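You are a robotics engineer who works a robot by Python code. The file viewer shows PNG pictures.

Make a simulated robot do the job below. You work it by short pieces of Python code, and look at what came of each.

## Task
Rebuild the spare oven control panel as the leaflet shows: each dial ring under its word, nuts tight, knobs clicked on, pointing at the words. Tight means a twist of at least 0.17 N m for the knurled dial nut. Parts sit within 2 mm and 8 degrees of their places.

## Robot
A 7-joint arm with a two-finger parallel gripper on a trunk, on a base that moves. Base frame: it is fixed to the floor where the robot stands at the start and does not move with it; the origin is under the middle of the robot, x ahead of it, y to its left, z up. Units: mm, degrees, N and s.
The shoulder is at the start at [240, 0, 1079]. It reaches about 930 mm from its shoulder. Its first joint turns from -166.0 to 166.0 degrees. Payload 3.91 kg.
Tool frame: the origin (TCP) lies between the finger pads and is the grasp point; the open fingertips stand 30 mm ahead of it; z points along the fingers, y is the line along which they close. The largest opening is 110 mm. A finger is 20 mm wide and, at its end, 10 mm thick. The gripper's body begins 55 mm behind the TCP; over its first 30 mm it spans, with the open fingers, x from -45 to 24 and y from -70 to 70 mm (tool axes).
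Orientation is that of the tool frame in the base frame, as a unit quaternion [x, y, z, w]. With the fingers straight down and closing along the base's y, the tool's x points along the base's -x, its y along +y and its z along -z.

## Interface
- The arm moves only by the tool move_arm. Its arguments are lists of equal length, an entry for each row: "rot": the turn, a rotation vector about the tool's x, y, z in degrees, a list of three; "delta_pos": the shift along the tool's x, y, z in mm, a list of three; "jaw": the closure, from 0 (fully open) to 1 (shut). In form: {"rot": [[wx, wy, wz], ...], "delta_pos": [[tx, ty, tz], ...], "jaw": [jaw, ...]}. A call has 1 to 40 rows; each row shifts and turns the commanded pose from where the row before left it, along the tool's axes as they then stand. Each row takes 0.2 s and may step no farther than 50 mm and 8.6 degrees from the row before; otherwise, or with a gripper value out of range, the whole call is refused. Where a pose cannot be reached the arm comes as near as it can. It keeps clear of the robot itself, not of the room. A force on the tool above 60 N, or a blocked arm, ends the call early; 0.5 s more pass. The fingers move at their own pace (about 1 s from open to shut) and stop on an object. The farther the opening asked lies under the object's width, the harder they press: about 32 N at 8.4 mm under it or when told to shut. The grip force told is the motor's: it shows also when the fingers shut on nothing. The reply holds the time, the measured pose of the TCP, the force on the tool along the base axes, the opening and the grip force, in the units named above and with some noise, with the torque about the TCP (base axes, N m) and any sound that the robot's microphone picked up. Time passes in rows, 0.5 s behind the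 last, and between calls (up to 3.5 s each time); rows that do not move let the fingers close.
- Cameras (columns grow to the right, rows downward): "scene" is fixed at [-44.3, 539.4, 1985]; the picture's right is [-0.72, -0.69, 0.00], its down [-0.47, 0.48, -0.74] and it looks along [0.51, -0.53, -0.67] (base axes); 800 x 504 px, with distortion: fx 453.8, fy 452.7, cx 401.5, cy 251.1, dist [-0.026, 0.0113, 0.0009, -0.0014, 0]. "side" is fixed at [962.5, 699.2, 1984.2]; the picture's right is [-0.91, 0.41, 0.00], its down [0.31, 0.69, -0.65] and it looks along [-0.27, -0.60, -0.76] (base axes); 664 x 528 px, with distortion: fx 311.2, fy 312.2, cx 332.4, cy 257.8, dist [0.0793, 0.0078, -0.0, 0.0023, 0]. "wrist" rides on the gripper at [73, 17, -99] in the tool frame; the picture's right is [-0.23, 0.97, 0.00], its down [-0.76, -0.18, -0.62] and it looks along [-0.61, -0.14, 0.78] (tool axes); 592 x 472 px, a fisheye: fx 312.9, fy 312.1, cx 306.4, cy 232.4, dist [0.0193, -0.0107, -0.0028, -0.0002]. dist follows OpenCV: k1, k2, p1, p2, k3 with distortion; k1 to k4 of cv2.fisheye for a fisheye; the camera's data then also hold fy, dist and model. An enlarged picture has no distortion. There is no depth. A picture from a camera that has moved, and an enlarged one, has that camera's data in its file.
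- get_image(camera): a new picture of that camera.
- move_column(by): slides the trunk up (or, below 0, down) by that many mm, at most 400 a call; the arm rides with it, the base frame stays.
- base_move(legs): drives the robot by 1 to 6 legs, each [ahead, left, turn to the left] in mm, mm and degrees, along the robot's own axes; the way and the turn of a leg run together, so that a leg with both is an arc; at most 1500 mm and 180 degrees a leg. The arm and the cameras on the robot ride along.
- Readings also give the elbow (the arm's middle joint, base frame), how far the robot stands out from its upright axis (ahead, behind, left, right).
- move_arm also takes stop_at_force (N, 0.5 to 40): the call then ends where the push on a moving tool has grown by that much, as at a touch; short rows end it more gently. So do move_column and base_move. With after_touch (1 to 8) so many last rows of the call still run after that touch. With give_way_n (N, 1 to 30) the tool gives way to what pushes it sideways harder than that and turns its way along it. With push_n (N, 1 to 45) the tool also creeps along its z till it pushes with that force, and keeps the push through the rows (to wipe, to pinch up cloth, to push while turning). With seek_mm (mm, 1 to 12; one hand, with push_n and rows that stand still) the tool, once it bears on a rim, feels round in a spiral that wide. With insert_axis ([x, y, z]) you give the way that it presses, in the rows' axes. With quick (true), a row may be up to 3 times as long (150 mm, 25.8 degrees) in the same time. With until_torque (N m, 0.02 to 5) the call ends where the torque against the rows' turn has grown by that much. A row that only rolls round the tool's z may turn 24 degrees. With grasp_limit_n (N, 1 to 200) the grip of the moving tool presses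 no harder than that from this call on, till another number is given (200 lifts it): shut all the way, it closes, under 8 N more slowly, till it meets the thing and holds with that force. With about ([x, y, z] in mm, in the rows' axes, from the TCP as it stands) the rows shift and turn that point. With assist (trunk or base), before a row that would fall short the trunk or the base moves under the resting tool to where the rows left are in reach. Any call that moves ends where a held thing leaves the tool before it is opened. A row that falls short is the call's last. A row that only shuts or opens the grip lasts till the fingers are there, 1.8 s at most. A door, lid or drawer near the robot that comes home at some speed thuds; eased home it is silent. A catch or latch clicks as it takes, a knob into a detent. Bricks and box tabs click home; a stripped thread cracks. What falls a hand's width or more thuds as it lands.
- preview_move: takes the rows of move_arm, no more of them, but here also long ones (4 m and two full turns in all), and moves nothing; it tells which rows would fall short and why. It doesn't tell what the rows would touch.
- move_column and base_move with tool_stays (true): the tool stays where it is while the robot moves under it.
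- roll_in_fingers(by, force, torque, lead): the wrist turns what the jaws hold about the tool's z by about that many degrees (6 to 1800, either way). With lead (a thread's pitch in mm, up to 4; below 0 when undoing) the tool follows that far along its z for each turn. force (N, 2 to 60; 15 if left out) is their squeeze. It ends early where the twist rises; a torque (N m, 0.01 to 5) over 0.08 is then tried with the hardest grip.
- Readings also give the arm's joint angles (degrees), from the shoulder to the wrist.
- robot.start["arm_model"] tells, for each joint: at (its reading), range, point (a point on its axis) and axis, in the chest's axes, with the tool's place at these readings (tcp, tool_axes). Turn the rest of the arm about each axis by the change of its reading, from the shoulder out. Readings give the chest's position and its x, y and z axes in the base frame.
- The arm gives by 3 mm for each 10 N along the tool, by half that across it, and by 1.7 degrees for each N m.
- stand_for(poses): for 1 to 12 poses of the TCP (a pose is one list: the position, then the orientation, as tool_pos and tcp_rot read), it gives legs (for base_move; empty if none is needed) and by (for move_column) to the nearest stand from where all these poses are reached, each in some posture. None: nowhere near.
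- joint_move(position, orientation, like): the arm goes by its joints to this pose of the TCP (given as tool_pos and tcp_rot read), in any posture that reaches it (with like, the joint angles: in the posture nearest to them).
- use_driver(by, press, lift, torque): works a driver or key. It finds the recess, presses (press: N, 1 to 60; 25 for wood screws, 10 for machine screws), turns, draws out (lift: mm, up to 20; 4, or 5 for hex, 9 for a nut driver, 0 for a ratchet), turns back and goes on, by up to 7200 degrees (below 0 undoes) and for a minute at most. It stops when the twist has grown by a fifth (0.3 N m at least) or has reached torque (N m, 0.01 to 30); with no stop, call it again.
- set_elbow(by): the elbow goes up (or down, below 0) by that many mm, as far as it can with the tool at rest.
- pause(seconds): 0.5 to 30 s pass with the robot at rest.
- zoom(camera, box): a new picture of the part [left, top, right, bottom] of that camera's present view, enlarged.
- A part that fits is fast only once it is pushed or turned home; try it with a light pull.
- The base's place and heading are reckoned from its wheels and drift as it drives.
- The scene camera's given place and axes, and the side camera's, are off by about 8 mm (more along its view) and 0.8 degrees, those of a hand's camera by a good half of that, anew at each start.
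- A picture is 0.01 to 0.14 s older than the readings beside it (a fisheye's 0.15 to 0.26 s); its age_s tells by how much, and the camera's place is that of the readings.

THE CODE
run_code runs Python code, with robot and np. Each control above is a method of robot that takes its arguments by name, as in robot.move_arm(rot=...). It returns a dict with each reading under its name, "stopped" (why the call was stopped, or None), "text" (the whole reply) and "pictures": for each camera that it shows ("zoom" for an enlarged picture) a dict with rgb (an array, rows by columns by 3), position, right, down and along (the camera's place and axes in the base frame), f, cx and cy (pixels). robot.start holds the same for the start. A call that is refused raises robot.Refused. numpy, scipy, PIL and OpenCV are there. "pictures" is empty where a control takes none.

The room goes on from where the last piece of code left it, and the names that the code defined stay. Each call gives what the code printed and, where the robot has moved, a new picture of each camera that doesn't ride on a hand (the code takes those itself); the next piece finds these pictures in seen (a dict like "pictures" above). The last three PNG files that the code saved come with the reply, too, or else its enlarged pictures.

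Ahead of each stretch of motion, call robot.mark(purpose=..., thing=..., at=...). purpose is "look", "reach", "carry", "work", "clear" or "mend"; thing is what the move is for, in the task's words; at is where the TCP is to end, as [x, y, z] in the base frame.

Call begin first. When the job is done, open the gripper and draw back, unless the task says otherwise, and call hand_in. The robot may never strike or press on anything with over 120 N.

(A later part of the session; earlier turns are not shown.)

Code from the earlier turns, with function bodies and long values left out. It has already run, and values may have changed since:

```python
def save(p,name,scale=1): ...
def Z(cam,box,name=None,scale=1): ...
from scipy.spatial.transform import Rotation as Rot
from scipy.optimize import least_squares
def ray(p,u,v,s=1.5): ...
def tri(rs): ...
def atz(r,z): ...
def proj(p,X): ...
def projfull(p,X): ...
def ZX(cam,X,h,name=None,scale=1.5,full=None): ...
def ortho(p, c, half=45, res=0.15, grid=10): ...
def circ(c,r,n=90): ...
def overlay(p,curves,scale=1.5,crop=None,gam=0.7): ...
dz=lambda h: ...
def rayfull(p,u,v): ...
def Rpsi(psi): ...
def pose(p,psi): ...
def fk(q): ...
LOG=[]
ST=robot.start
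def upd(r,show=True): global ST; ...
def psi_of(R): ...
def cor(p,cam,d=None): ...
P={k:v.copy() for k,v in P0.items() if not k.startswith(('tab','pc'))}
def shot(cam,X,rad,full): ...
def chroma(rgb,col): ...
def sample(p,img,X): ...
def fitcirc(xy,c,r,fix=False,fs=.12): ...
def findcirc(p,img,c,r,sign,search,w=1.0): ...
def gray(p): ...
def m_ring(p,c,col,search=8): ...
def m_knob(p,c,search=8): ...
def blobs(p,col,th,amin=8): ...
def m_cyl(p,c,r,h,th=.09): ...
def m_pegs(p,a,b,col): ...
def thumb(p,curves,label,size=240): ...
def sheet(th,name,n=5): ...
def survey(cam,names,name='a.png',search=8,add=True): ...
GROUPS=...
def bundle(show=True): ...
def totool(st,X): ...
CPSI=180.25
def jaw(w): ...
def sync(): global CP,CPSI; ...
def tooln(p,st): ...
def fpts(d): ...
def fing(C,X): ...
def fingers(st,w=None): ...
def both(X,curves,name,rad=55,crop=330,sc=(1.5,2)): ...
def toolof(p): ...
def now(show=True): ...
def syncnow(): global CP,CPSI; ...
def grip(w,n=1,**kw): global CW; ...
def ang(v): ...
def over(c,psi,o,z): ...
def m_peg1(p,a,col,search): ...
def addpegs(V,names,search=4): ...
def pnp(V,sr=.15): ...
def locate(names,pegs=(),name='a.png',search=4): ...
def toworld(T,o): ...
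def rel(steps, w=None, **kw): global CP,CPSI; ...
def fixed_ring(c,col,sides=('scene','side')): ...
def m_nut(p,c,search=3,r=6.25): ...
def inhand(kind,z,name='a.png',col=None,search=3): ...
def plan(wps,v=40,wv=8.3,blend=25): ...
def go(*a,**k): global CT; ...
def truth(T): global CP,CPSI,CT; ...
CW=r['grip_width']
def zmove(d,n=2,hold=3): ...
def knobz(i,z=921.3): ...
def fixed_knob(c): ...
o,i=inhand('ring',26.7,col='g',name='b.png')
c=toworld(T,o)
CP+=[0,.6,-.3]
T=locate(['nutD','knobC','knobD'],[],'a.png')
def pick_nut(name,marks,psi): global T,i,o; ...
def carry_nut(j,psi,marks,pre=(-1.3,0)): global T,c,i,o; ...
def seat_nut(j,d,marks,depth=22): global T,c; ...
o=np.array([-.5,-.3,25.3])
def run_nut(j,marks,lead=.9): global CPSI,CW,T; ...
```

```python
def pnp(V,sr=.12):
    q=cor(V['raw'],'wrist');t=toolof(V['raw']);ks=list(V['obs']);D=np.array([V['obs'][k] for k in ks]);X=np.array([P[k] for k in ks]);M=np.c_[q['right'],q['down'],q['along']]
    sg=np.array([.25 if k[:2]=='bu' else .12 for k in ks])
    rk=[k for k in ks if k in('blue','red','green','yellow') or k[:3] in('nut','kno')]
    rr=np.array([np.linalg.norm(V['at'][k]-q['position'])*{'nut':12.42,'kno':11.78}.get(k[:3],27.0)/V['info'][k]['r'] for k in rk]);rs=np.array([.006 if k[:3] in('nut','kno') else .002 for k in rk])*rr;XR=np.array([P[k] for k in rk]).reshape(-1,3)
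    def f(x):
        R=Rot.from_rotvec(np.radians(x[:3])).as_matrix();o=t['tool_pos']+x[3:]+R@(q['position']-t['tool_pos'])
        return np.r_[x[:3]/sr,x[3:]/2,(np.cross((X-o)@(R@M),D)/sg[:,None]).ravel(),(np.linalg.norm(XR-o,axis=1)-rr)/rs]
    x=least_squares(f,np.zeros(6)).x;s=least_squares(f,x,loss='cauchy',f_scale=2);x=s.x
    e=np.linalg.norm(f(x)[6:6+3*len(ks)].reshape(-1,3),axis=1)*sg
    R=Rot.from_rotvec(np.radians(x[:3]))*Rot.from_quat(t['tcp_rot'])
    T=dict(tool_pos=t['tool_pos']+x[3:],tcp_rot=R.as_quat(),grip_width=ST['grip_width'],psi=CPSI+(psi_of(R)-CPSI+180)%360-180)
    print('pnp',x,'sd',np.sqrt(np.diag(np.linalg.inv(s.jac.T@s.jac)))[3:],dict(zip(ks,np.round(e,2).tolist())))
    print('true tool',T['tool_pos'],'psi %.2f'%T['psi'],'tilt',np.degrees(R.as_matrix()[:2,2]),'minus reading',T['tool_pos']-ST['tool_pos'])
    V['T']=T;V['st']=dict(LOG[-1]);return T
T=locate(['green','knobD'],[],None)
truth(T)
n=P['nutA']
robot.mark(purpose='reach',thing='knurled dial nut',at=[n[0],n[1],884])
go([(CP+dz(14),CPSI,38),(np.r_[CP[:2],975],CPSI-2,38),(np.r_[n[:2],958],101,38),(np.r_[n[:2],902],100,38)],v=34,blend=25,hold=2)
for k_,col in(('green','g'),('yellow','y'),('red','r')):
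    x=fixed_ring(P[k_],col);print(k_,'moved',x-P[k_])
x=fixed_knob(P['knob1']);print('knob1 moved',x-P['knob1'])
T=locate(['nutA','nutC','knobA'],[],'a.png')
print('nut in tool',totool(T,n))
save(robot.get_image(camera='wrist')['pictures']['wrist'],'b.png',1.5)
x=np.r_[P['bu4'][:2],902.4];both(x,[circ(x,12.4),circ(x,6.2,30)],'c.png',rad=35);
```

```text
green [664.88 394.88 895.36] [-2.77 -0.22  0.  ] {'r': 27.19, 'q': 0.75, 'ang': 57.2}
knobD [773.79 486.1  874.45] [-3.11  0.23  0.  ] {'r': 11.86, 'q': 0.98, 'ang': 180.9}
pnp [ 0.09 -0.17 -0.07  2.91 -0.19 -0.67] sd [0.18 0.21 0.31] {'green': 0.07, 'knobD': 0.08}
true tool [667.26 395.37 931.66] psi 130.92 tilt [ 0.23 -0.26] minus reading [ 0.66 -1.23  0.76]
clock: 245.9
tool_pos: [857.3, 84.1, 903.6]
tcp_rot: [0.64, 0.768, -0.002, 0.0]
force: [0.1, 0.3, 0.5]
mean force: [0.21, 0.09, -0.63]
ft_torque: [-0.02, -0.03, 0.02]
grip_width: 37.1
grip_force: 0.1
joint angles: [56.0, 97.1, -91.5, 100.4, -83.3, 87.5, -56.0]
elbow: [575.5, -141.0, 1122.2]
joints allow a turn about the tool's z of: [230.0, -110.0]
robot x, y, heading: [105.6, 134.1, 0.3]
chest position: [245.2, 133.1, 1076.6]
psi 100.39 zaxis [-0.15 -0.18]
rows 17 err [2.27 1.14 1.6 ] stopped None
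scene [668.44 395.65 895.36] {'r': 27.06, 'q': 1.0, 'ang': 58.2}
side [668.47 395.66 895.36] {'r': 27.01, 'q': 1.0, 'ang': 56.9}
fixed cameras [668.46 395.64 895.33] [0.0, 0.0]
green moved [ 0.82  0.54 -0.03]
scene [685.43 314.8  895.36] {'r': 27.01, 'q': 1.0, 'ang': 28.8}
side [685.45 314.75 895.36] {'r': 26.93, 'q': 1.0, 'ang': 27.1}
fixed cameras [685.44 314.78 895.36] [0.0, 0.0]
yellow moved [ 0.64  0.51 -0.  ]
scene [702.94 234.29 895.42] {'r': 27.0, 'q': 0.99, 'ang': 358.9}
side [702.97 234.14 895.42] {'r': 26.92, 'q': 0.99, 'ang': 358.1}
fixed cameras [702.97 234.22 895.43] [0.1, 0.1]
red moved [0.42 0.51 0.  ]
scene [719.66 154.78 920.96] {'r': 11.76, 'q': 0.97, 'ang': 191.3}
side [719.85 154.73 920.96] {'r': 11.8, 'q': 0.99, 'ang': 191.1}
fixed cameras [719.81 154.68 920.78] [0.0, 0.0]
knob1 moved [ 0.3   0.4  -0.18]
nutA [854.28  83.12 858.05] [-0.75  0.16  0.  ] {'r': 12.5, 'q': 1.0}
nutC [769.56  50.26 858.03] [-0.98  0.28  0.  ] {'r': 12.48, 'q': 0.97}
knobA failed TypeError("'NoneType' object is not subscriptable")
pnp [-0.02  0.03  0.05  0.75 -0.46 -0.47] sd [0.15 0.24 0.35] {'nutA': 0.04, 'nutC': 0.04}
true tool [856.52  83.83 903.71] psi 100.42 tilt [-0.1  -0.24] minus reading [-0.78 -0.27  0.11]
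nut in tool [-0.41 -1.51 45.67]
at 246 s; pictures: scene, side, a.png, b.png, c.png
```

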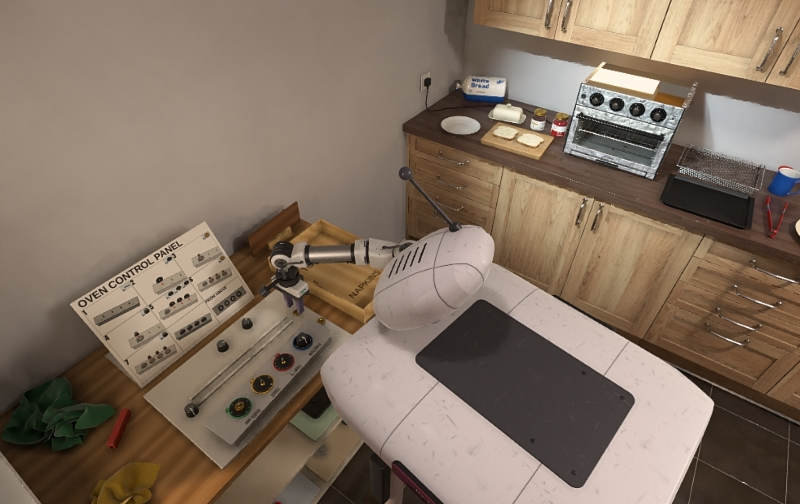

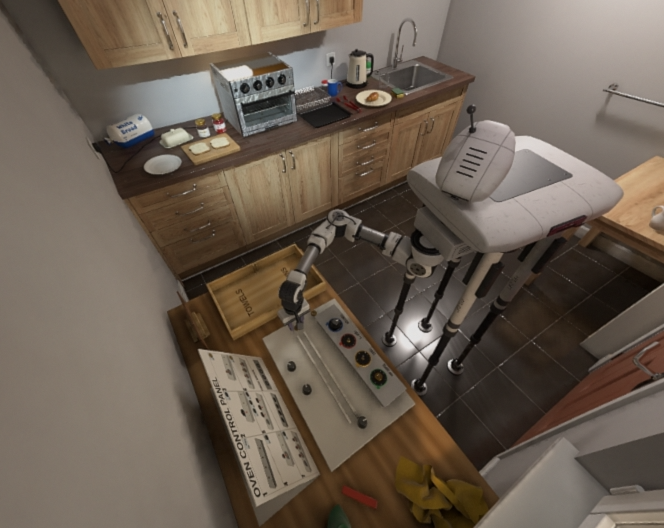

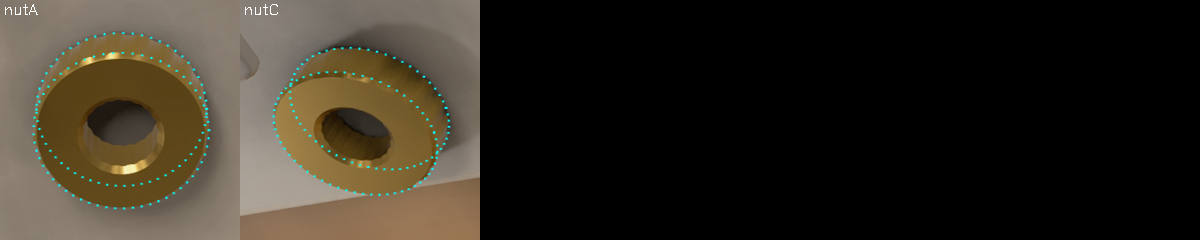

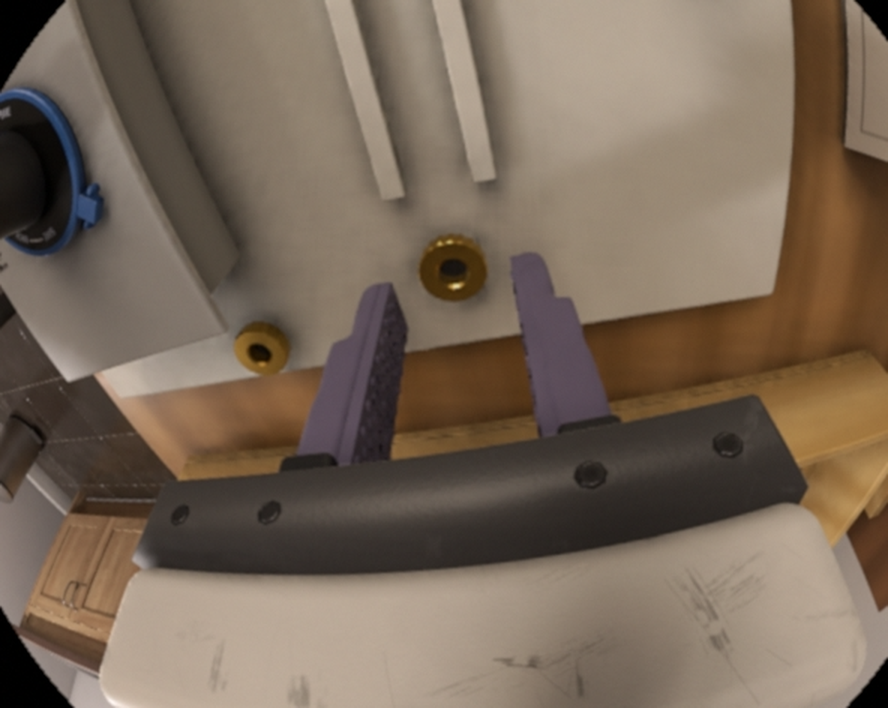

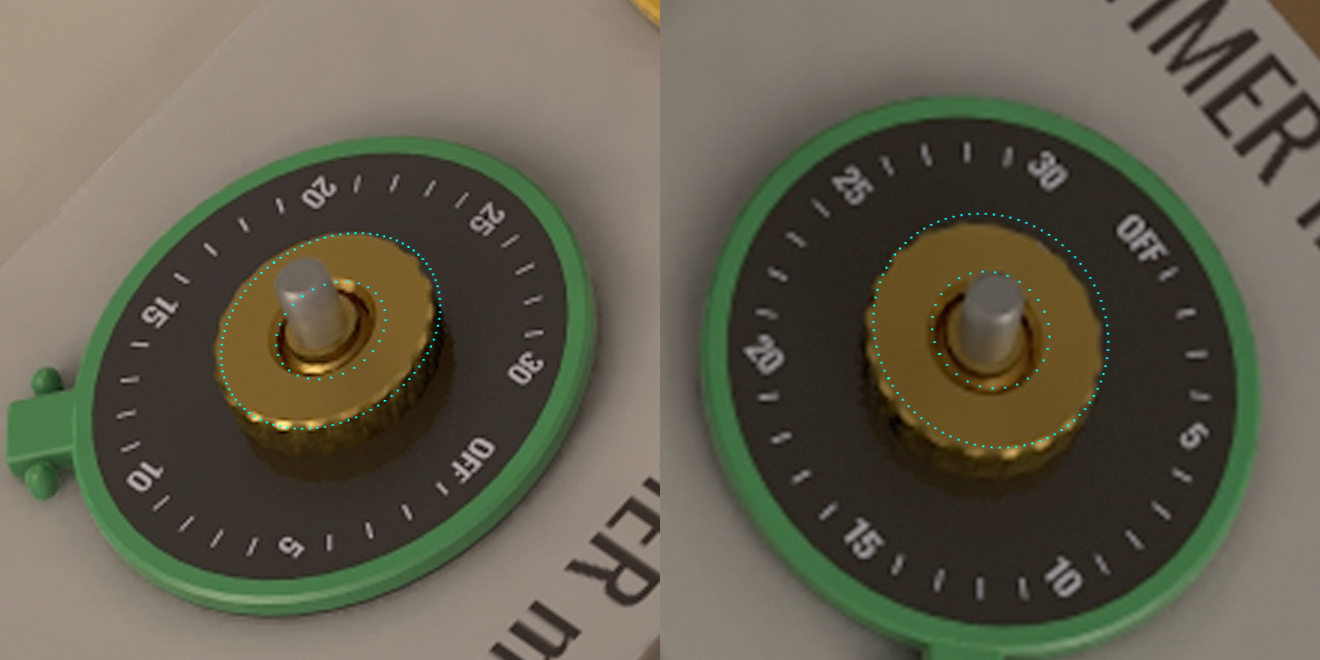

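```python
def update_panel(keys):
    A=[];B=[];new={}
    for k_ in keys:
        x=fixed_knob(P[k_]) if k_.startswith('knob') else fixed_ring(P[k_],k_[0])
        print(k_,'moved',x-P[k_]);A.append(P[k_][:2].copy());B.append(x[:2]);new[k_]=x
    A=np.array(A);B=np.array(B);m=A.mean(0)
    def tf(a,X): return (X-m)@np.array([[np.cos(a[2]),np.sin(a[2])],[-np.sin(a[2]),np.cos(a[2])]])+m+a[:2]
    a=least_squares(lambda a:(tf(a,A)-B).ravel(),np.zeros(3),loss='soft_l1',f_scale=.1).x
    print('panel shift',a[:2],np.degrees(a[2]),'res',np.linalg.norm(tf(a,A)-B,axis=1))
    for k_ in list(P):
        if k_ in new: P[k_]=new[k_]
        elif k_ in GROUPS[0]+GROUPS[1]+['blue','red','yellow','green','knob1','knob2','knob3','knob4']: P[k_]=np.r_[tf(a,P[k_][:2]),P[k_][2]]
update_panel(['green','yellow','red','knob1'])
print(pick_nut('nutA',['nutC'],100))
TS=Z('scene',[325,280,405,335]);TD=Z('side',[300,262,360,310])
save(np.hstack([TS['rgb'],TD['rgb'][:506]]),'c.png')
```

```text
scene [668.44 395.64 895.36] {'r': 27.07, 'q': 1.0, 'ang': 58.1}
side [668.47 395.66 895.36] {'r': 27.0, 'q': 1.0, 'ang': 56.9}
fixed cameras [668.46 395.64 895.33] [0.0, 0.0]
green moved [ 0.81  0.54 -0.03]
scene [685.43 314.8  895.36] {'r': 27.01, 'q': 1.0, 'ang': 28.8}
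side [685.44 314.75 895.36] {'r': 26.93, 'q': 1.0, 'ang': 27.2}
fixed cameras [685.44 314.78 895.36] [0.0, 0.0]
yellow moved [ 0.64  0.51 -0.  ]
scene [702.94 234.29 895.42] {'r': 27.0, 'q': 0.99, 'ang': 358.9}
side [702.97 234.15 895.42] {'r': 26.92, 'q': 0.99, 'ang': 358.1}
fixed cameras [702.97 234.22 895.43] [0.1, 0.1]
red moved [0.42 0.51 0.  ]
scene [719.66 154.78 920.96] {'r': 11.76, 'q': 0.97, 'ang': 191.4}
side [719.85 154.73 920.96] {'r': 11.8, 'q': 0.99, 'ang': 191.1}
fixed cameras [719.8  154.68 920.78] [0.0, 0.0]
knob1 moved [ 0.29  0.4  -0.18]
panel shift [0.54 0.49] -0.12744604586626304 res [0.01 0.01 0.05 0.04]
clock: 247.7
tool_pos: [853.0, 82.1, 884.8]
tcp_rot: [0.644, 0.765, -0.002, 0.0]
force: [-0.7, -1.0, 0.5]
mean force: [0.07, -0.12, 0.02]
ft_torque: [0.0, 0.02, 0.03]
grip_width: 37.1
grip_force: 0.0
joint angles: [56.3, 95.9, -93.2, 101.1, -84.9, 86.0, -55.2]
elbow: [572.8, -143.7, 1115.5]
joints allow a turn about the tool's z of: [230.0, -110.0]
robot x, y, heading: [105.7, 134.1, 0.3]
chest position: [245.2, 133.1, 1076.6]
psi 99.82 zaxis [-0.15 -0.18]
rows 8 err [-2.03 -0.86  0.5 ] stopped None
nutA [854.06  82.82 858.05] [-0.97 -0.14  0.  ] {'r': 12.4, 'q': 0.99}
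nutC [769.9   49.89 858.03] [-0.65 -0.09  0.  ] {'r': 12.32, 'q': 0.93}
pnp [ 0.   -0.   -0.02  0.98  0.44  0.46] sd [0.13 0.24 0.32] {'nutA': 0.01, 'nutC': 0.01}
true tool [854.79  82.86 884.52] psi 99.93 tilt [-0.14 -0.28] minus reading [ 1.79  0.76 -0.28]
nut in tool [ 0.17  0.34 26.47]
clock: 249.1
tool_pos: [853.0, 82.0, 884.7]
tcp_rot: [0.644, 0.765, -0.002, 0.0]
force: [0.4, -0.5, -0.5]
mean force: [-0.02, -0.22, 0.19]
ft_torque: [0.0, -0.01, 0.0]
grip_width: 23.7
grip_force: 31.8
joint angles: [56.3, 95.8, -93.2, 101.1, -85.0, 86.0, -55.2]
elbow: [572.8, -143.7, 1115.5]
joints allow a turn about the tool's z of: [230.0, -110.0]
robot x, y, heading: [105.7, 134.1, 0.3]
chest position: [245.3, 133.1, 1076.6]
psi 99.82 zaxis [-0.15 -0.18]
in hand [ 0.03 -0.38 26.47] {'r': 6.2, 'q': 0.78}
True
at 249 s; pictures: scene, side, b.png, c.png
```

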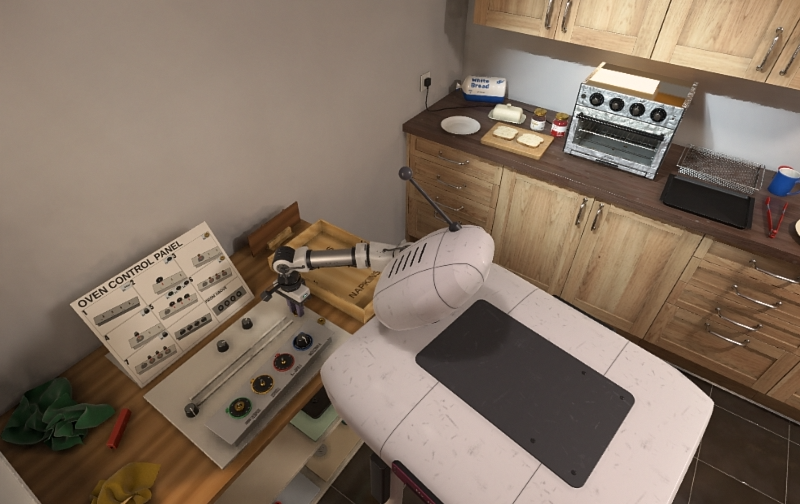

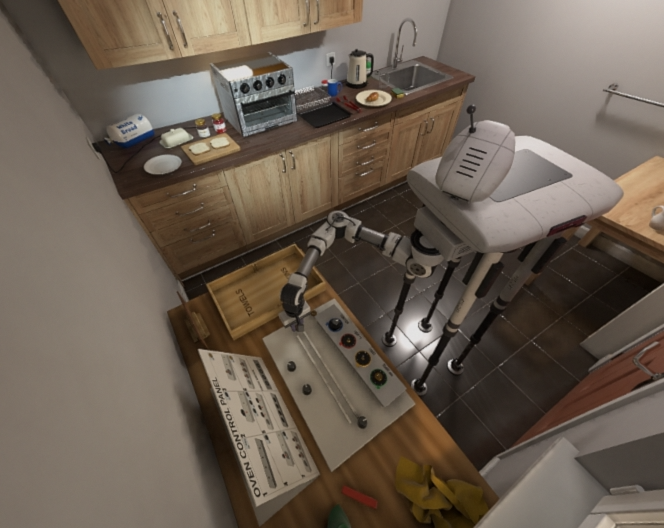

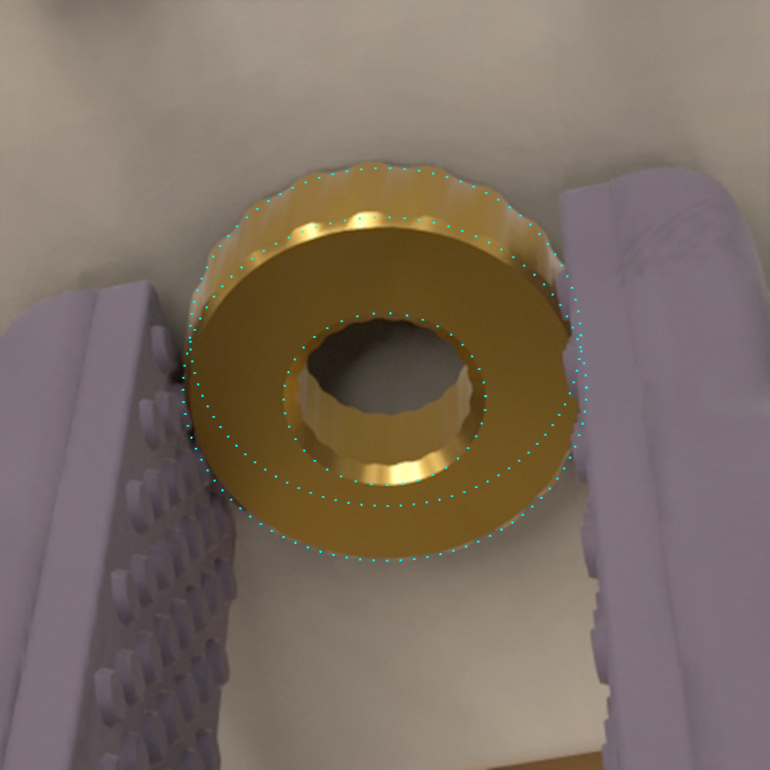

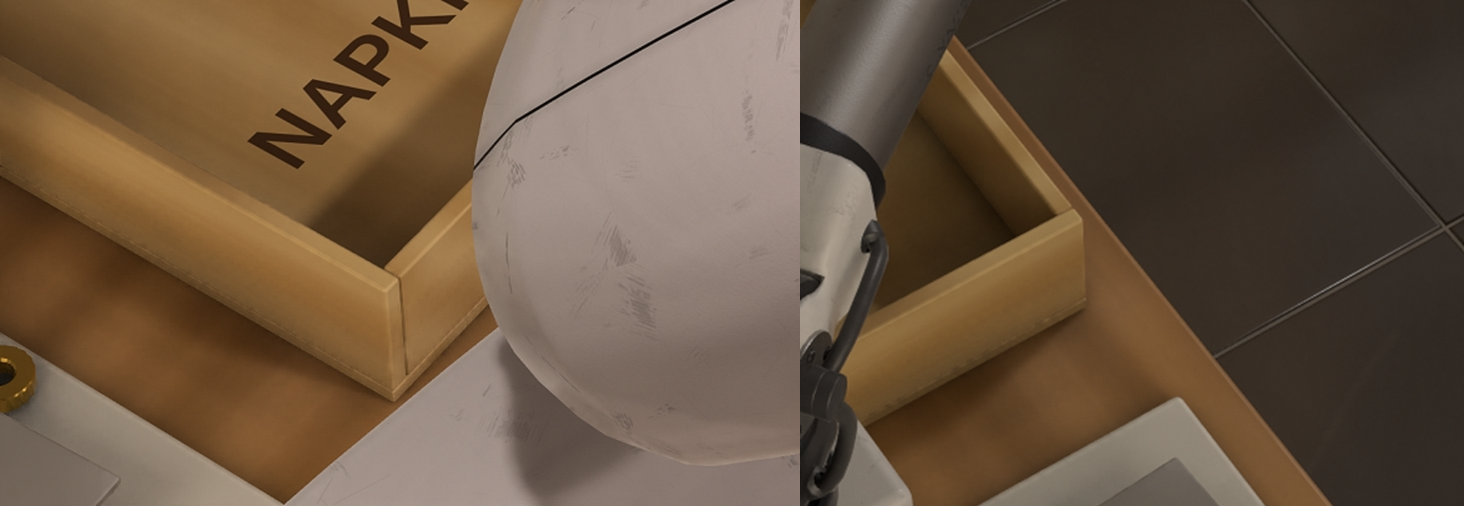

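```python
print('tray top corner',tri([ray(cor(TS,'scene'),386,290,1),ray(cor(TD,'side'),282,219,1)]))
o0=o.copy()
carry_nut('3',100,['yellow','green','red'],pre=(-.6,0))
```

```text
tray top corner (array([674.98, -46.21, 898.34]), [0.1, 0.1])
clock: 252.6
tool_pos: [683.8, 317.3, 947.2]
tcp_rot: [0.644, 0.765, -0.003, 0.003]
force: [-0.6, 0.0, 0.4]
mean force: [0.16, -0.43, -1.08]
ft_torque: [-0.01, -0.03, -0.03]
grip_width: 23.7
grip_force: 31.5
joint angles: [36.1, 106.1, -85.7, 125.3, -74.4, 84.5, -10.6]
elbow: [645.6, -39.8, 1179.4]
joints allow a turn about the tool's z of: [190.0, -160.0]
robot x, y, heading: [105.7, 134.1, 0.3]
chest position: [245.2, 133.1, 1076.3]
psi 99.82 zaxis [ 0.04 -0.48]
rows 17 err [-1.52  2.28 -3.3 ] stopped None
in hand [-0.19 -0.38 26.48] {'r': 6.02, 'q': 0.63}
yellow [683.77 316.   895.36] [-1.68  1.23  0.  ] {'r': 26.92, 'q': 0.73, 'ang': 27.6}
green [666.75 396.74 895.33] [-1.71  1.09  0.  ] {'r': 26.95, 'q': 0.88, 'ang': 55.3}
red [701.07 235.84 895.43] [-1.9   1.62  0.  ] {'r': 26.66, 'q': 0.56, 'ang': 9.4}
pnp [-0.01 -0.01 -0.02  1.7  -1.06  0.33] sd [0.15 0.15 0.2 ] {'yellow': 0.02, 'green': 0.03}
true tool [685.08 316.72 947.71] psi 99.87 tilt [ 0.02 -0.32] minus reading [ 1.28 -0.58  0.51]
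nut [684.74 316.32 921.24] [-0.8   1.34 19.91]
at 253 s; pictures: scene, side, b.png, c.png
```

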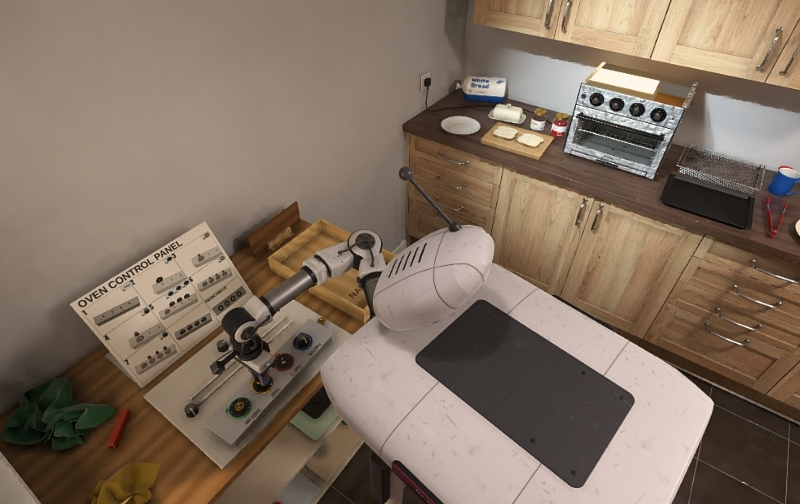

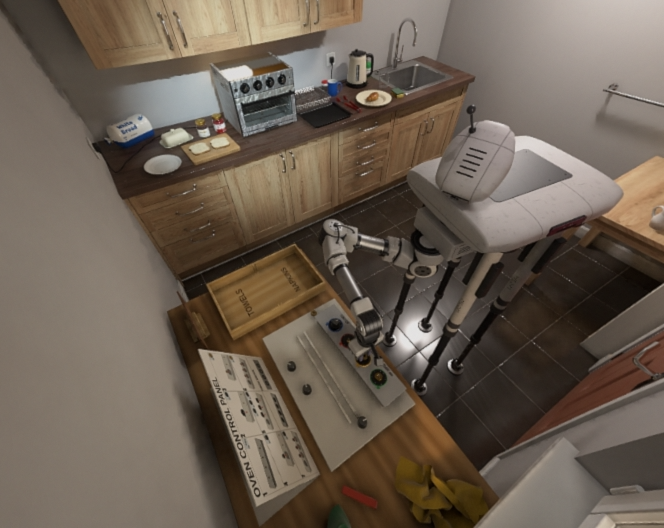

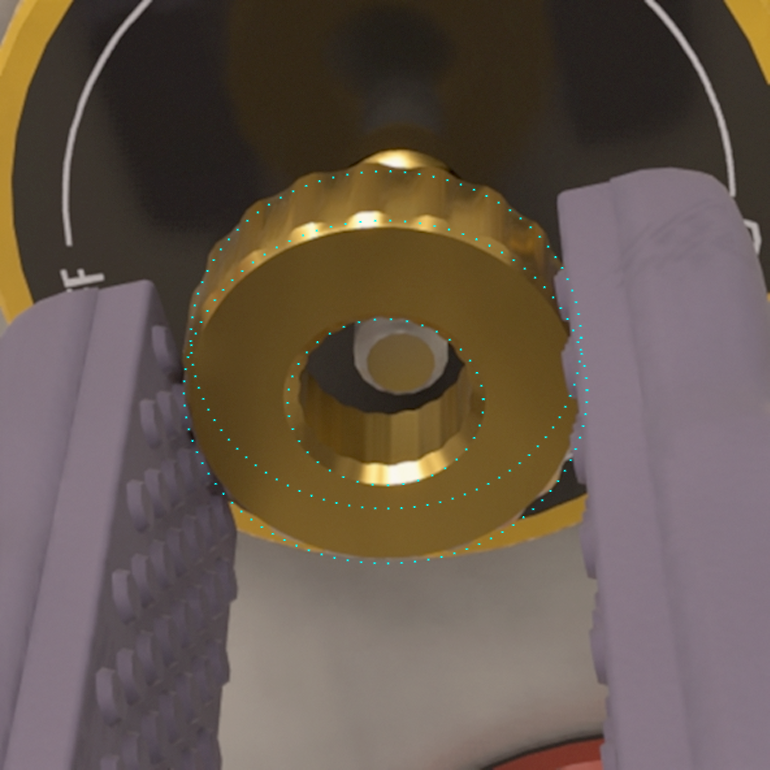

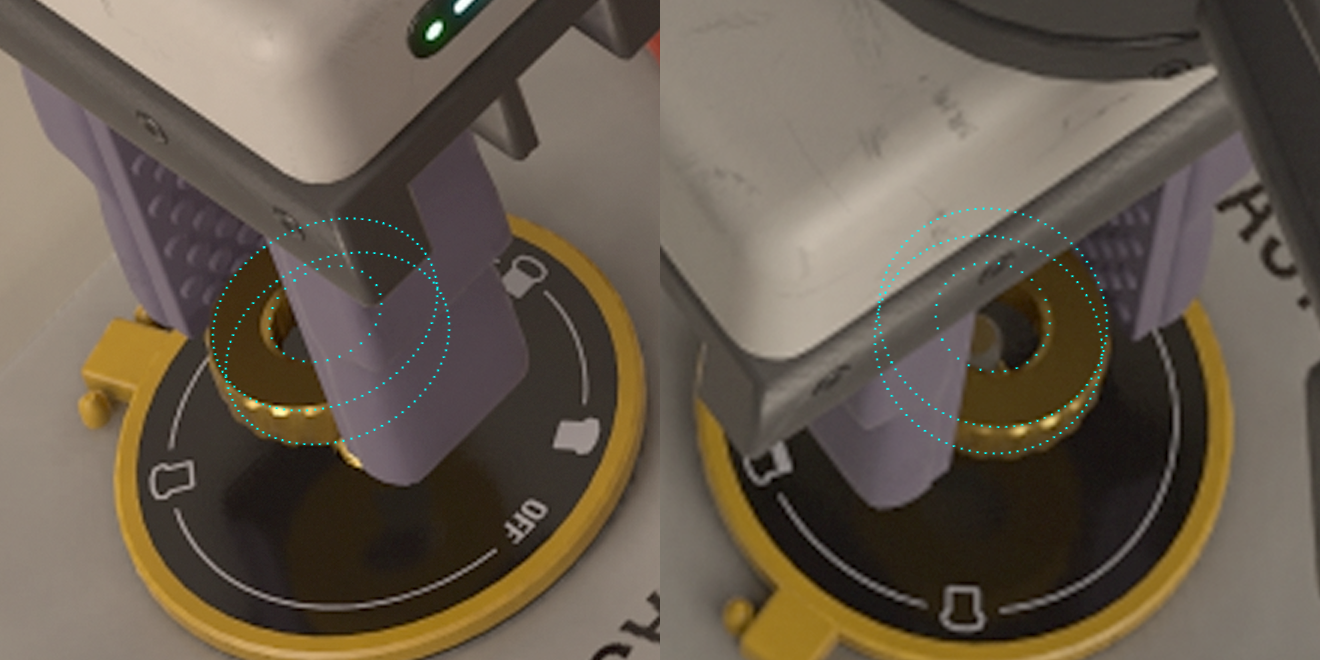

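```python
def seat_nut(j,d,marks,depth=22,first=3):
    global T,c
    bu=P['bu'+j]
    r=rel([([d[0],d[1],-first],0),([d[0],d[1],-depth],0)],v=2.5,blend=1,stop_at_force=5,hold=2)
    T=locate(marks,[],None)
    c=toworld(T,o);print('nut',c,c-bu)
    inhand('nut',o[2],name='b.png')
    x=np.r_[bu[:2],906.7];both(x,[circ(x,12.4),circ(x-dz(7),12.4),circ(x,6.2,30)],'c.png',rad=35)
o=o0
seat_nut('3',(.85,-1.8),['yellow','green'],depth=18.5,first=1.5)
```

```text
clock: 255.1
tool_pos: [683.7, 315.0, 933.0]
tcp_rot: [0.644, 0.765, -0.003, 0.003]
force: [0.1, -0.4, 0.5]
ft_torque: [-0.02, 0.05, -0.01]
grip_width: 23.7
grip_force: 31.5
joint angles: [36.2, 105.1, -87.6, 125.8, -76.2, 83.5, -10.5]
elbow: [643.8, -42.1, 1173.9]
joints allow a turn about the tool's z of: [190.0, -160.0]
robot x, y, heading: [105.7, 134.1, 0.3]
chest position: [245.2, 133.1, 1076.3]
stopped in row 10: the force on the tool changed by as much as was asked; the commanded pose now lies on the row's line, as far along as the tool got
psi 99.82 zaxis [ 0.04 -0.48]
rows 12 err [-0.95 -0.5   4.3 ] stopped stopped in row 10: the force on the tool changed by as much as was asked; the commanded pose now lies on the row's line, as far along as the tool got
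yellow [684.37 313.53 895.36] [-1.07 -1.24  0.  ] {'r': 27.1, 'q': 0.8, 'ang': 27.6}
green [667.48 394.82 895.33] [-0.98 -0.82  0.  ] {'r': 27.13, 'q': 0.89, 'ang': 54.8}
pnp [-0.   -0.    0.06  1.    0.87 -0.61] sd [0.13 0.13 0.19] {'yellow': 0.05, 'green': 0.04}
true tool [685.94 314.52 932.91] psi 99.91 tilt [-0.03 -0.33] minus reading [ 2.24 -0.48 -0.09]
nut [685.55 314.33 906.43] [ 0.01 -0.65  5.11]
in hand [ 0.12 -0.38 26.47] {'r': 6.18, 'q': 0.88}
at 255 s; pictures: scene, side, b.png, c.png
```

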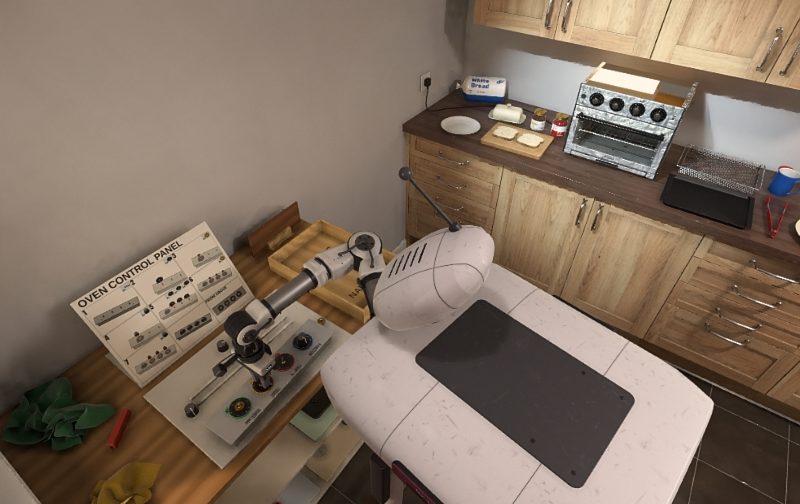

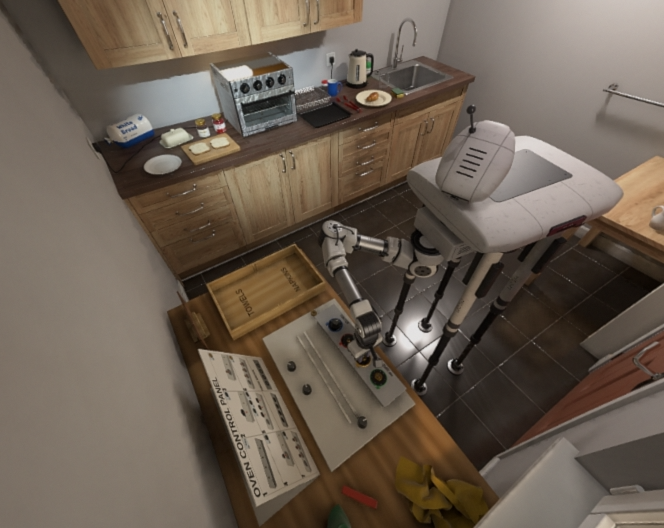

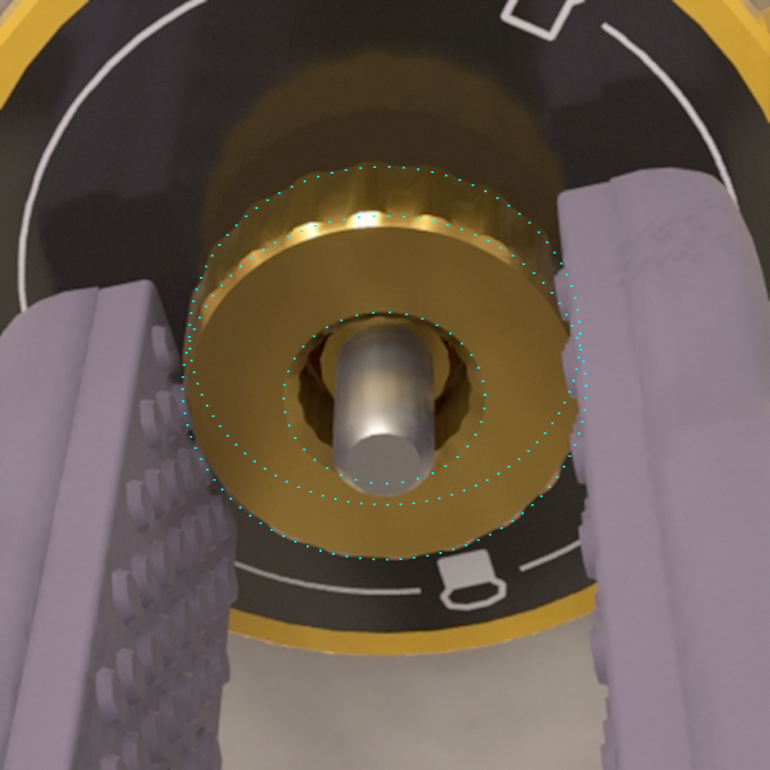

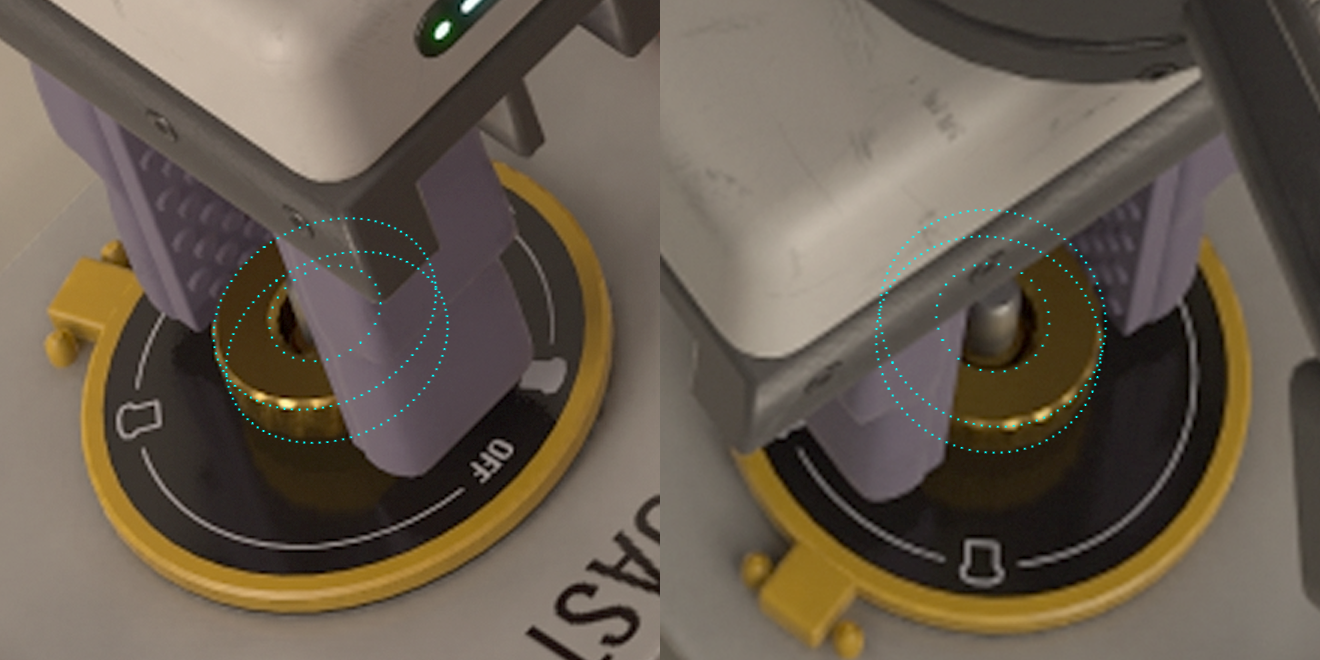

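```python
run_nut('3',['green','yellow','red','knob1','knobD','knobC'],lead=1.25)
```

```text
clock: 311.4
tool_pos: [683.3, 315.4, 930.3]
tcp_rot: [0.378, 0.926, -0.001, 0.005]
force: [0.2, 0.8, -0.4]
mean force: [0.07, 0.09, -0.51]
ft_torque: [-0.03, -0.01, 0.0]
grip_width: 38.4
grip_force: 0.1
joint angles: [35.7, 102.2, -86.8, 126.1, -78.6, 85.8, -45.1]
elbow: [652.5, -42.3, 1156.5]
robot x, y, heading: [105.7, 134.1, 0.3]
chest position: [245.3, 133.1, 1076.3]
fingers rolled: 1097.0
strokes: 10
stopped: the twist at the wrist rose to the torque asked for
psi 135.59 zaxis [ 0.49 -0.32]
green [667.18 395.4  895.33] [-1.28 -0.24  0.  ] {'r': 26.97, 'q': 1.0, 'ang': 57.2}
yellow [684.35 314.71 895.36] [-1.09 -0.07  0.  ] {'r': 26.89, 'q': 0.68, 'ang': 33.1}
red [703.02 235.41 895.43] [0.05 1.19 0.  ] {'r': 25.52, 'q': 0.48, 'ang': 94.4}
knob1 [717.95 155.98 920.78] [-1.85  1.3   0.  ] {'r': 12.22, 'q': 0.49, 'ang': 24.5}
knobD [774.73 486.02 874.45] [-2.17  0.15  0.  ] {'r': 11.73, 'q': 0.84, 'ang': 179.2}
knobC [903.99 316.03 874.54] [-0.68 -3.4   0.  ] {'r': 12.0, 'q': 0.39, 'ang': 16.5}
pnp [-0.02 -0.06 -0.29  0.91  0.17  0.29] sd [0.14 0.13 0.2 ] {'green': 0.11, 'yellow': 0.09, 'knobD': 0.09}
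true tool [685.   315.65 928.96] psi 135.34 tilt [ 0.47 -0.39] minus reading [ 1.7   0.25 -1.34]
in hand [-0.87 -0.3  26.57] {'r': 6.16, 'q': 0.72}
nut off [ 0.08 -0.34  0.  ]
at 311 s; pictures: scene, side, b.png, c.png
```

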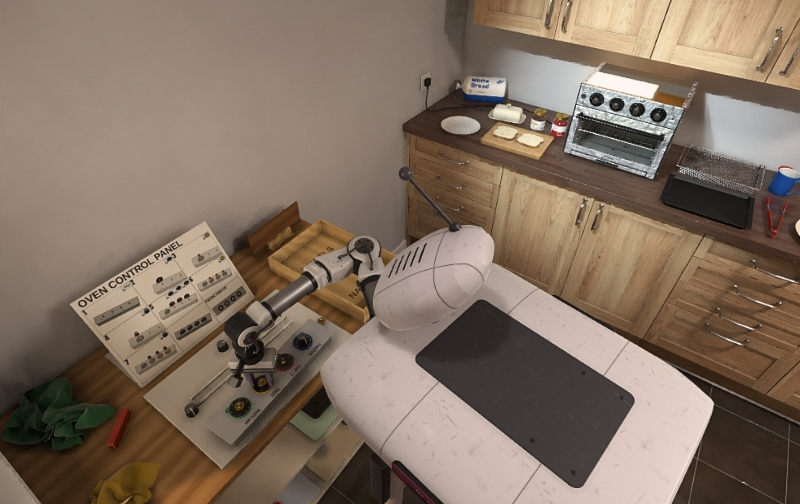

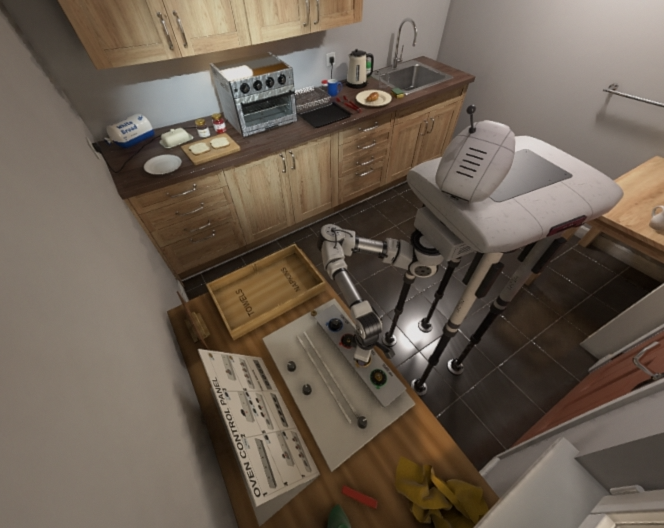

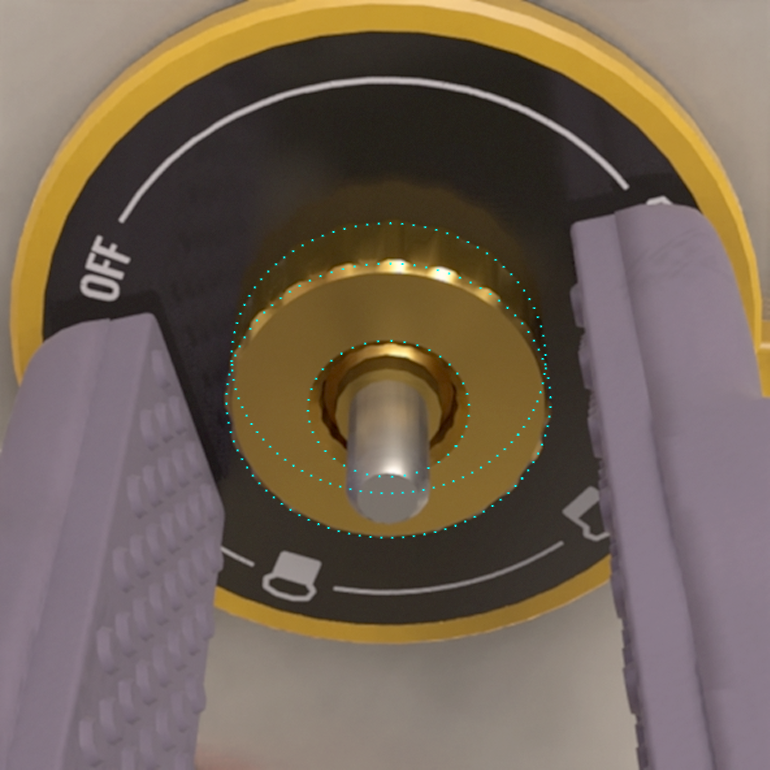

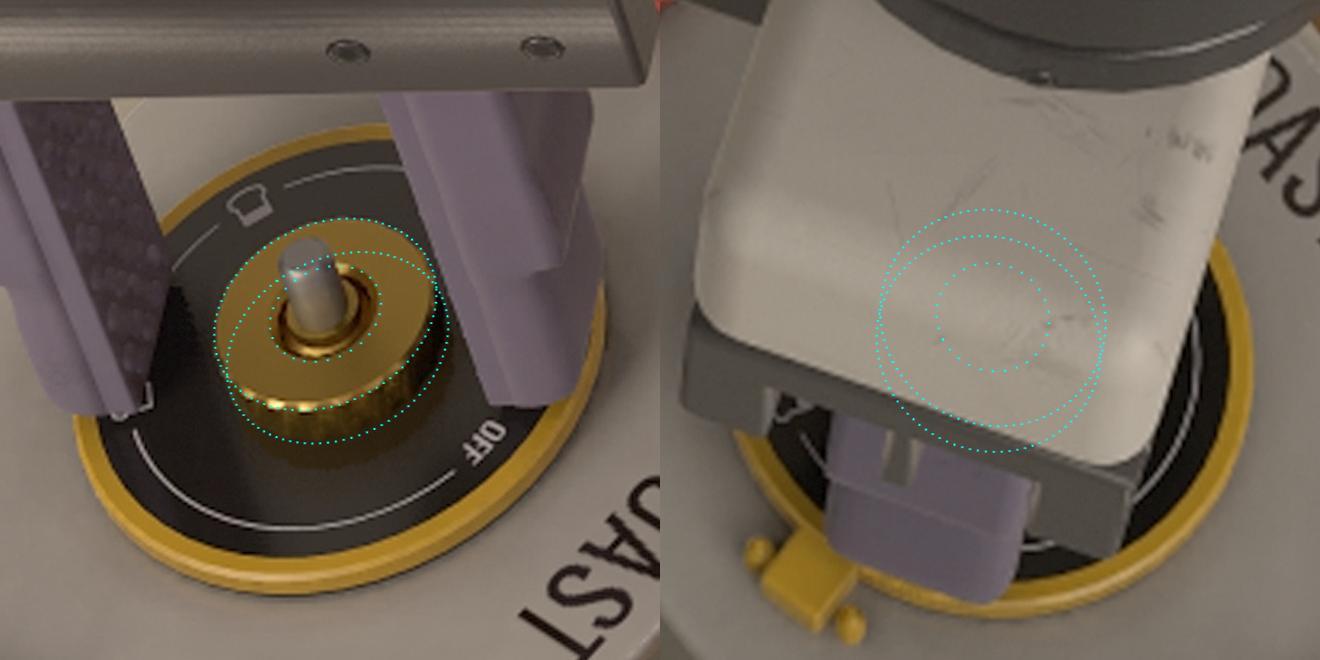

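```python
truth(T)
n=P['nutC']
robot.mark(purpose='reach',thing='knurled dial nut',at=[n[0],n[1],884])
go([(CP+dz(14),CPSI,38),(np.r_[CP[:2],980],CPSI-2,38),(np.r_[n[:2],975],102.3,38),(np.r_[n[:2],902],102.3,38)],v=32,blend=25,hold=2)
update_panel(['green','yellow','red'])
T=locate(['nutC','knob1'],[],'a.png')
print('nut in tool',totool(T,n))
save(robot.get_image(camera='wrist')['pictures']['wrist'],'b.png',1.5)
x=np.r_[P['bu3'][:2],902.4];both(x,[circ(x,12.4),circ(x,6.2,30)],'c.png',rad=35);
```

```text
clock: 314.7
tool_pos: [770.5, 50.7, 901.9]
tcp_rot: [0.622, 0.783, 0.0, 0.001]
force: [-0.1, 0.6, -0.3]
mean force: [0.06, -0.26, -0.41]
ft_torque: [-0.02, -0.04, -0.01]
grip_width: 38.4
grip_force: 0.0
joint angles: [69.9, 96.7, -89.5, 117.0, -83.8, 87.3, -55.7]
elbow: [500.9, -188.5, 1117.1]
joints allow a turn about the tool's z of: [230.0, -110.0]
robot x, y, heading: [105.6, 134.1, 0.3]
chest position: [245.2, 133.1, 1076.3]
psi 103.07 zaxis [ 0.09 -0.07]
rows 16 err [-0.04  0.72 -0.1 ] stopped None
scene [668.99 395.75 895.33] {'r': 27.07, 'q': 1.0, 'ang': 57.9}
side [668.97 395.77 895.33] {'r': 27.01, 'q': 1.0, 'ang': 56.8}
fixed cameras [668.98 395.76 895.35] [0.0, 0.0]
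green moved [0.52 0.12 0.02]
scene [685.8  314.92 895.36] {'r': 27.02, 'q': 1.0, 'ang': 28.8}
side [685.83 314.87 895.36] {'r': 26.93, 'q': 1.0, 'ang': 27.1}
fixed cameras [685.82 314.89 895.33] [0.0, 0.0]
yellow moved [ 0.38  0.11 -0.02]
scene [703.23 234.35 895.43] {'r': 27.0, 'q': 0.99, 'ang': 358.9}
side [703.27 234.2  895.43] {'r': 26.91, 'q': 0.99, 'ang': 358.1}
fixed cameras [703.26 234.27 895.42] [0.1, 0.1]
red moved [ 0.3   0.05 -0.01]
panel shift [0.4  0.09] -0.08071360279044149 res [0.01 0.03 0.02]
nutC [768.93  50.15 858.03] [-1.61  0.17  0.  ] {'r': 12.41, 'q': 1.0}
knob1 failed TypeError("'NoneType' object is not subscriptable")
pnp [-0.   -0.    0.    1.61 -0.11  0.1 ] sd [0.15 0.45 0.78] {'nutC': 0.01}
true tool [772.73  50.7  901.89] psi 103.03 tilt [-0.08  0.07] minus reading [ 2.23  0.   -0.01]
nut in tool [-0.28 -2.24 43.86]
at 315 s; pictures: scene, side, a.png, b.png, c.png
```

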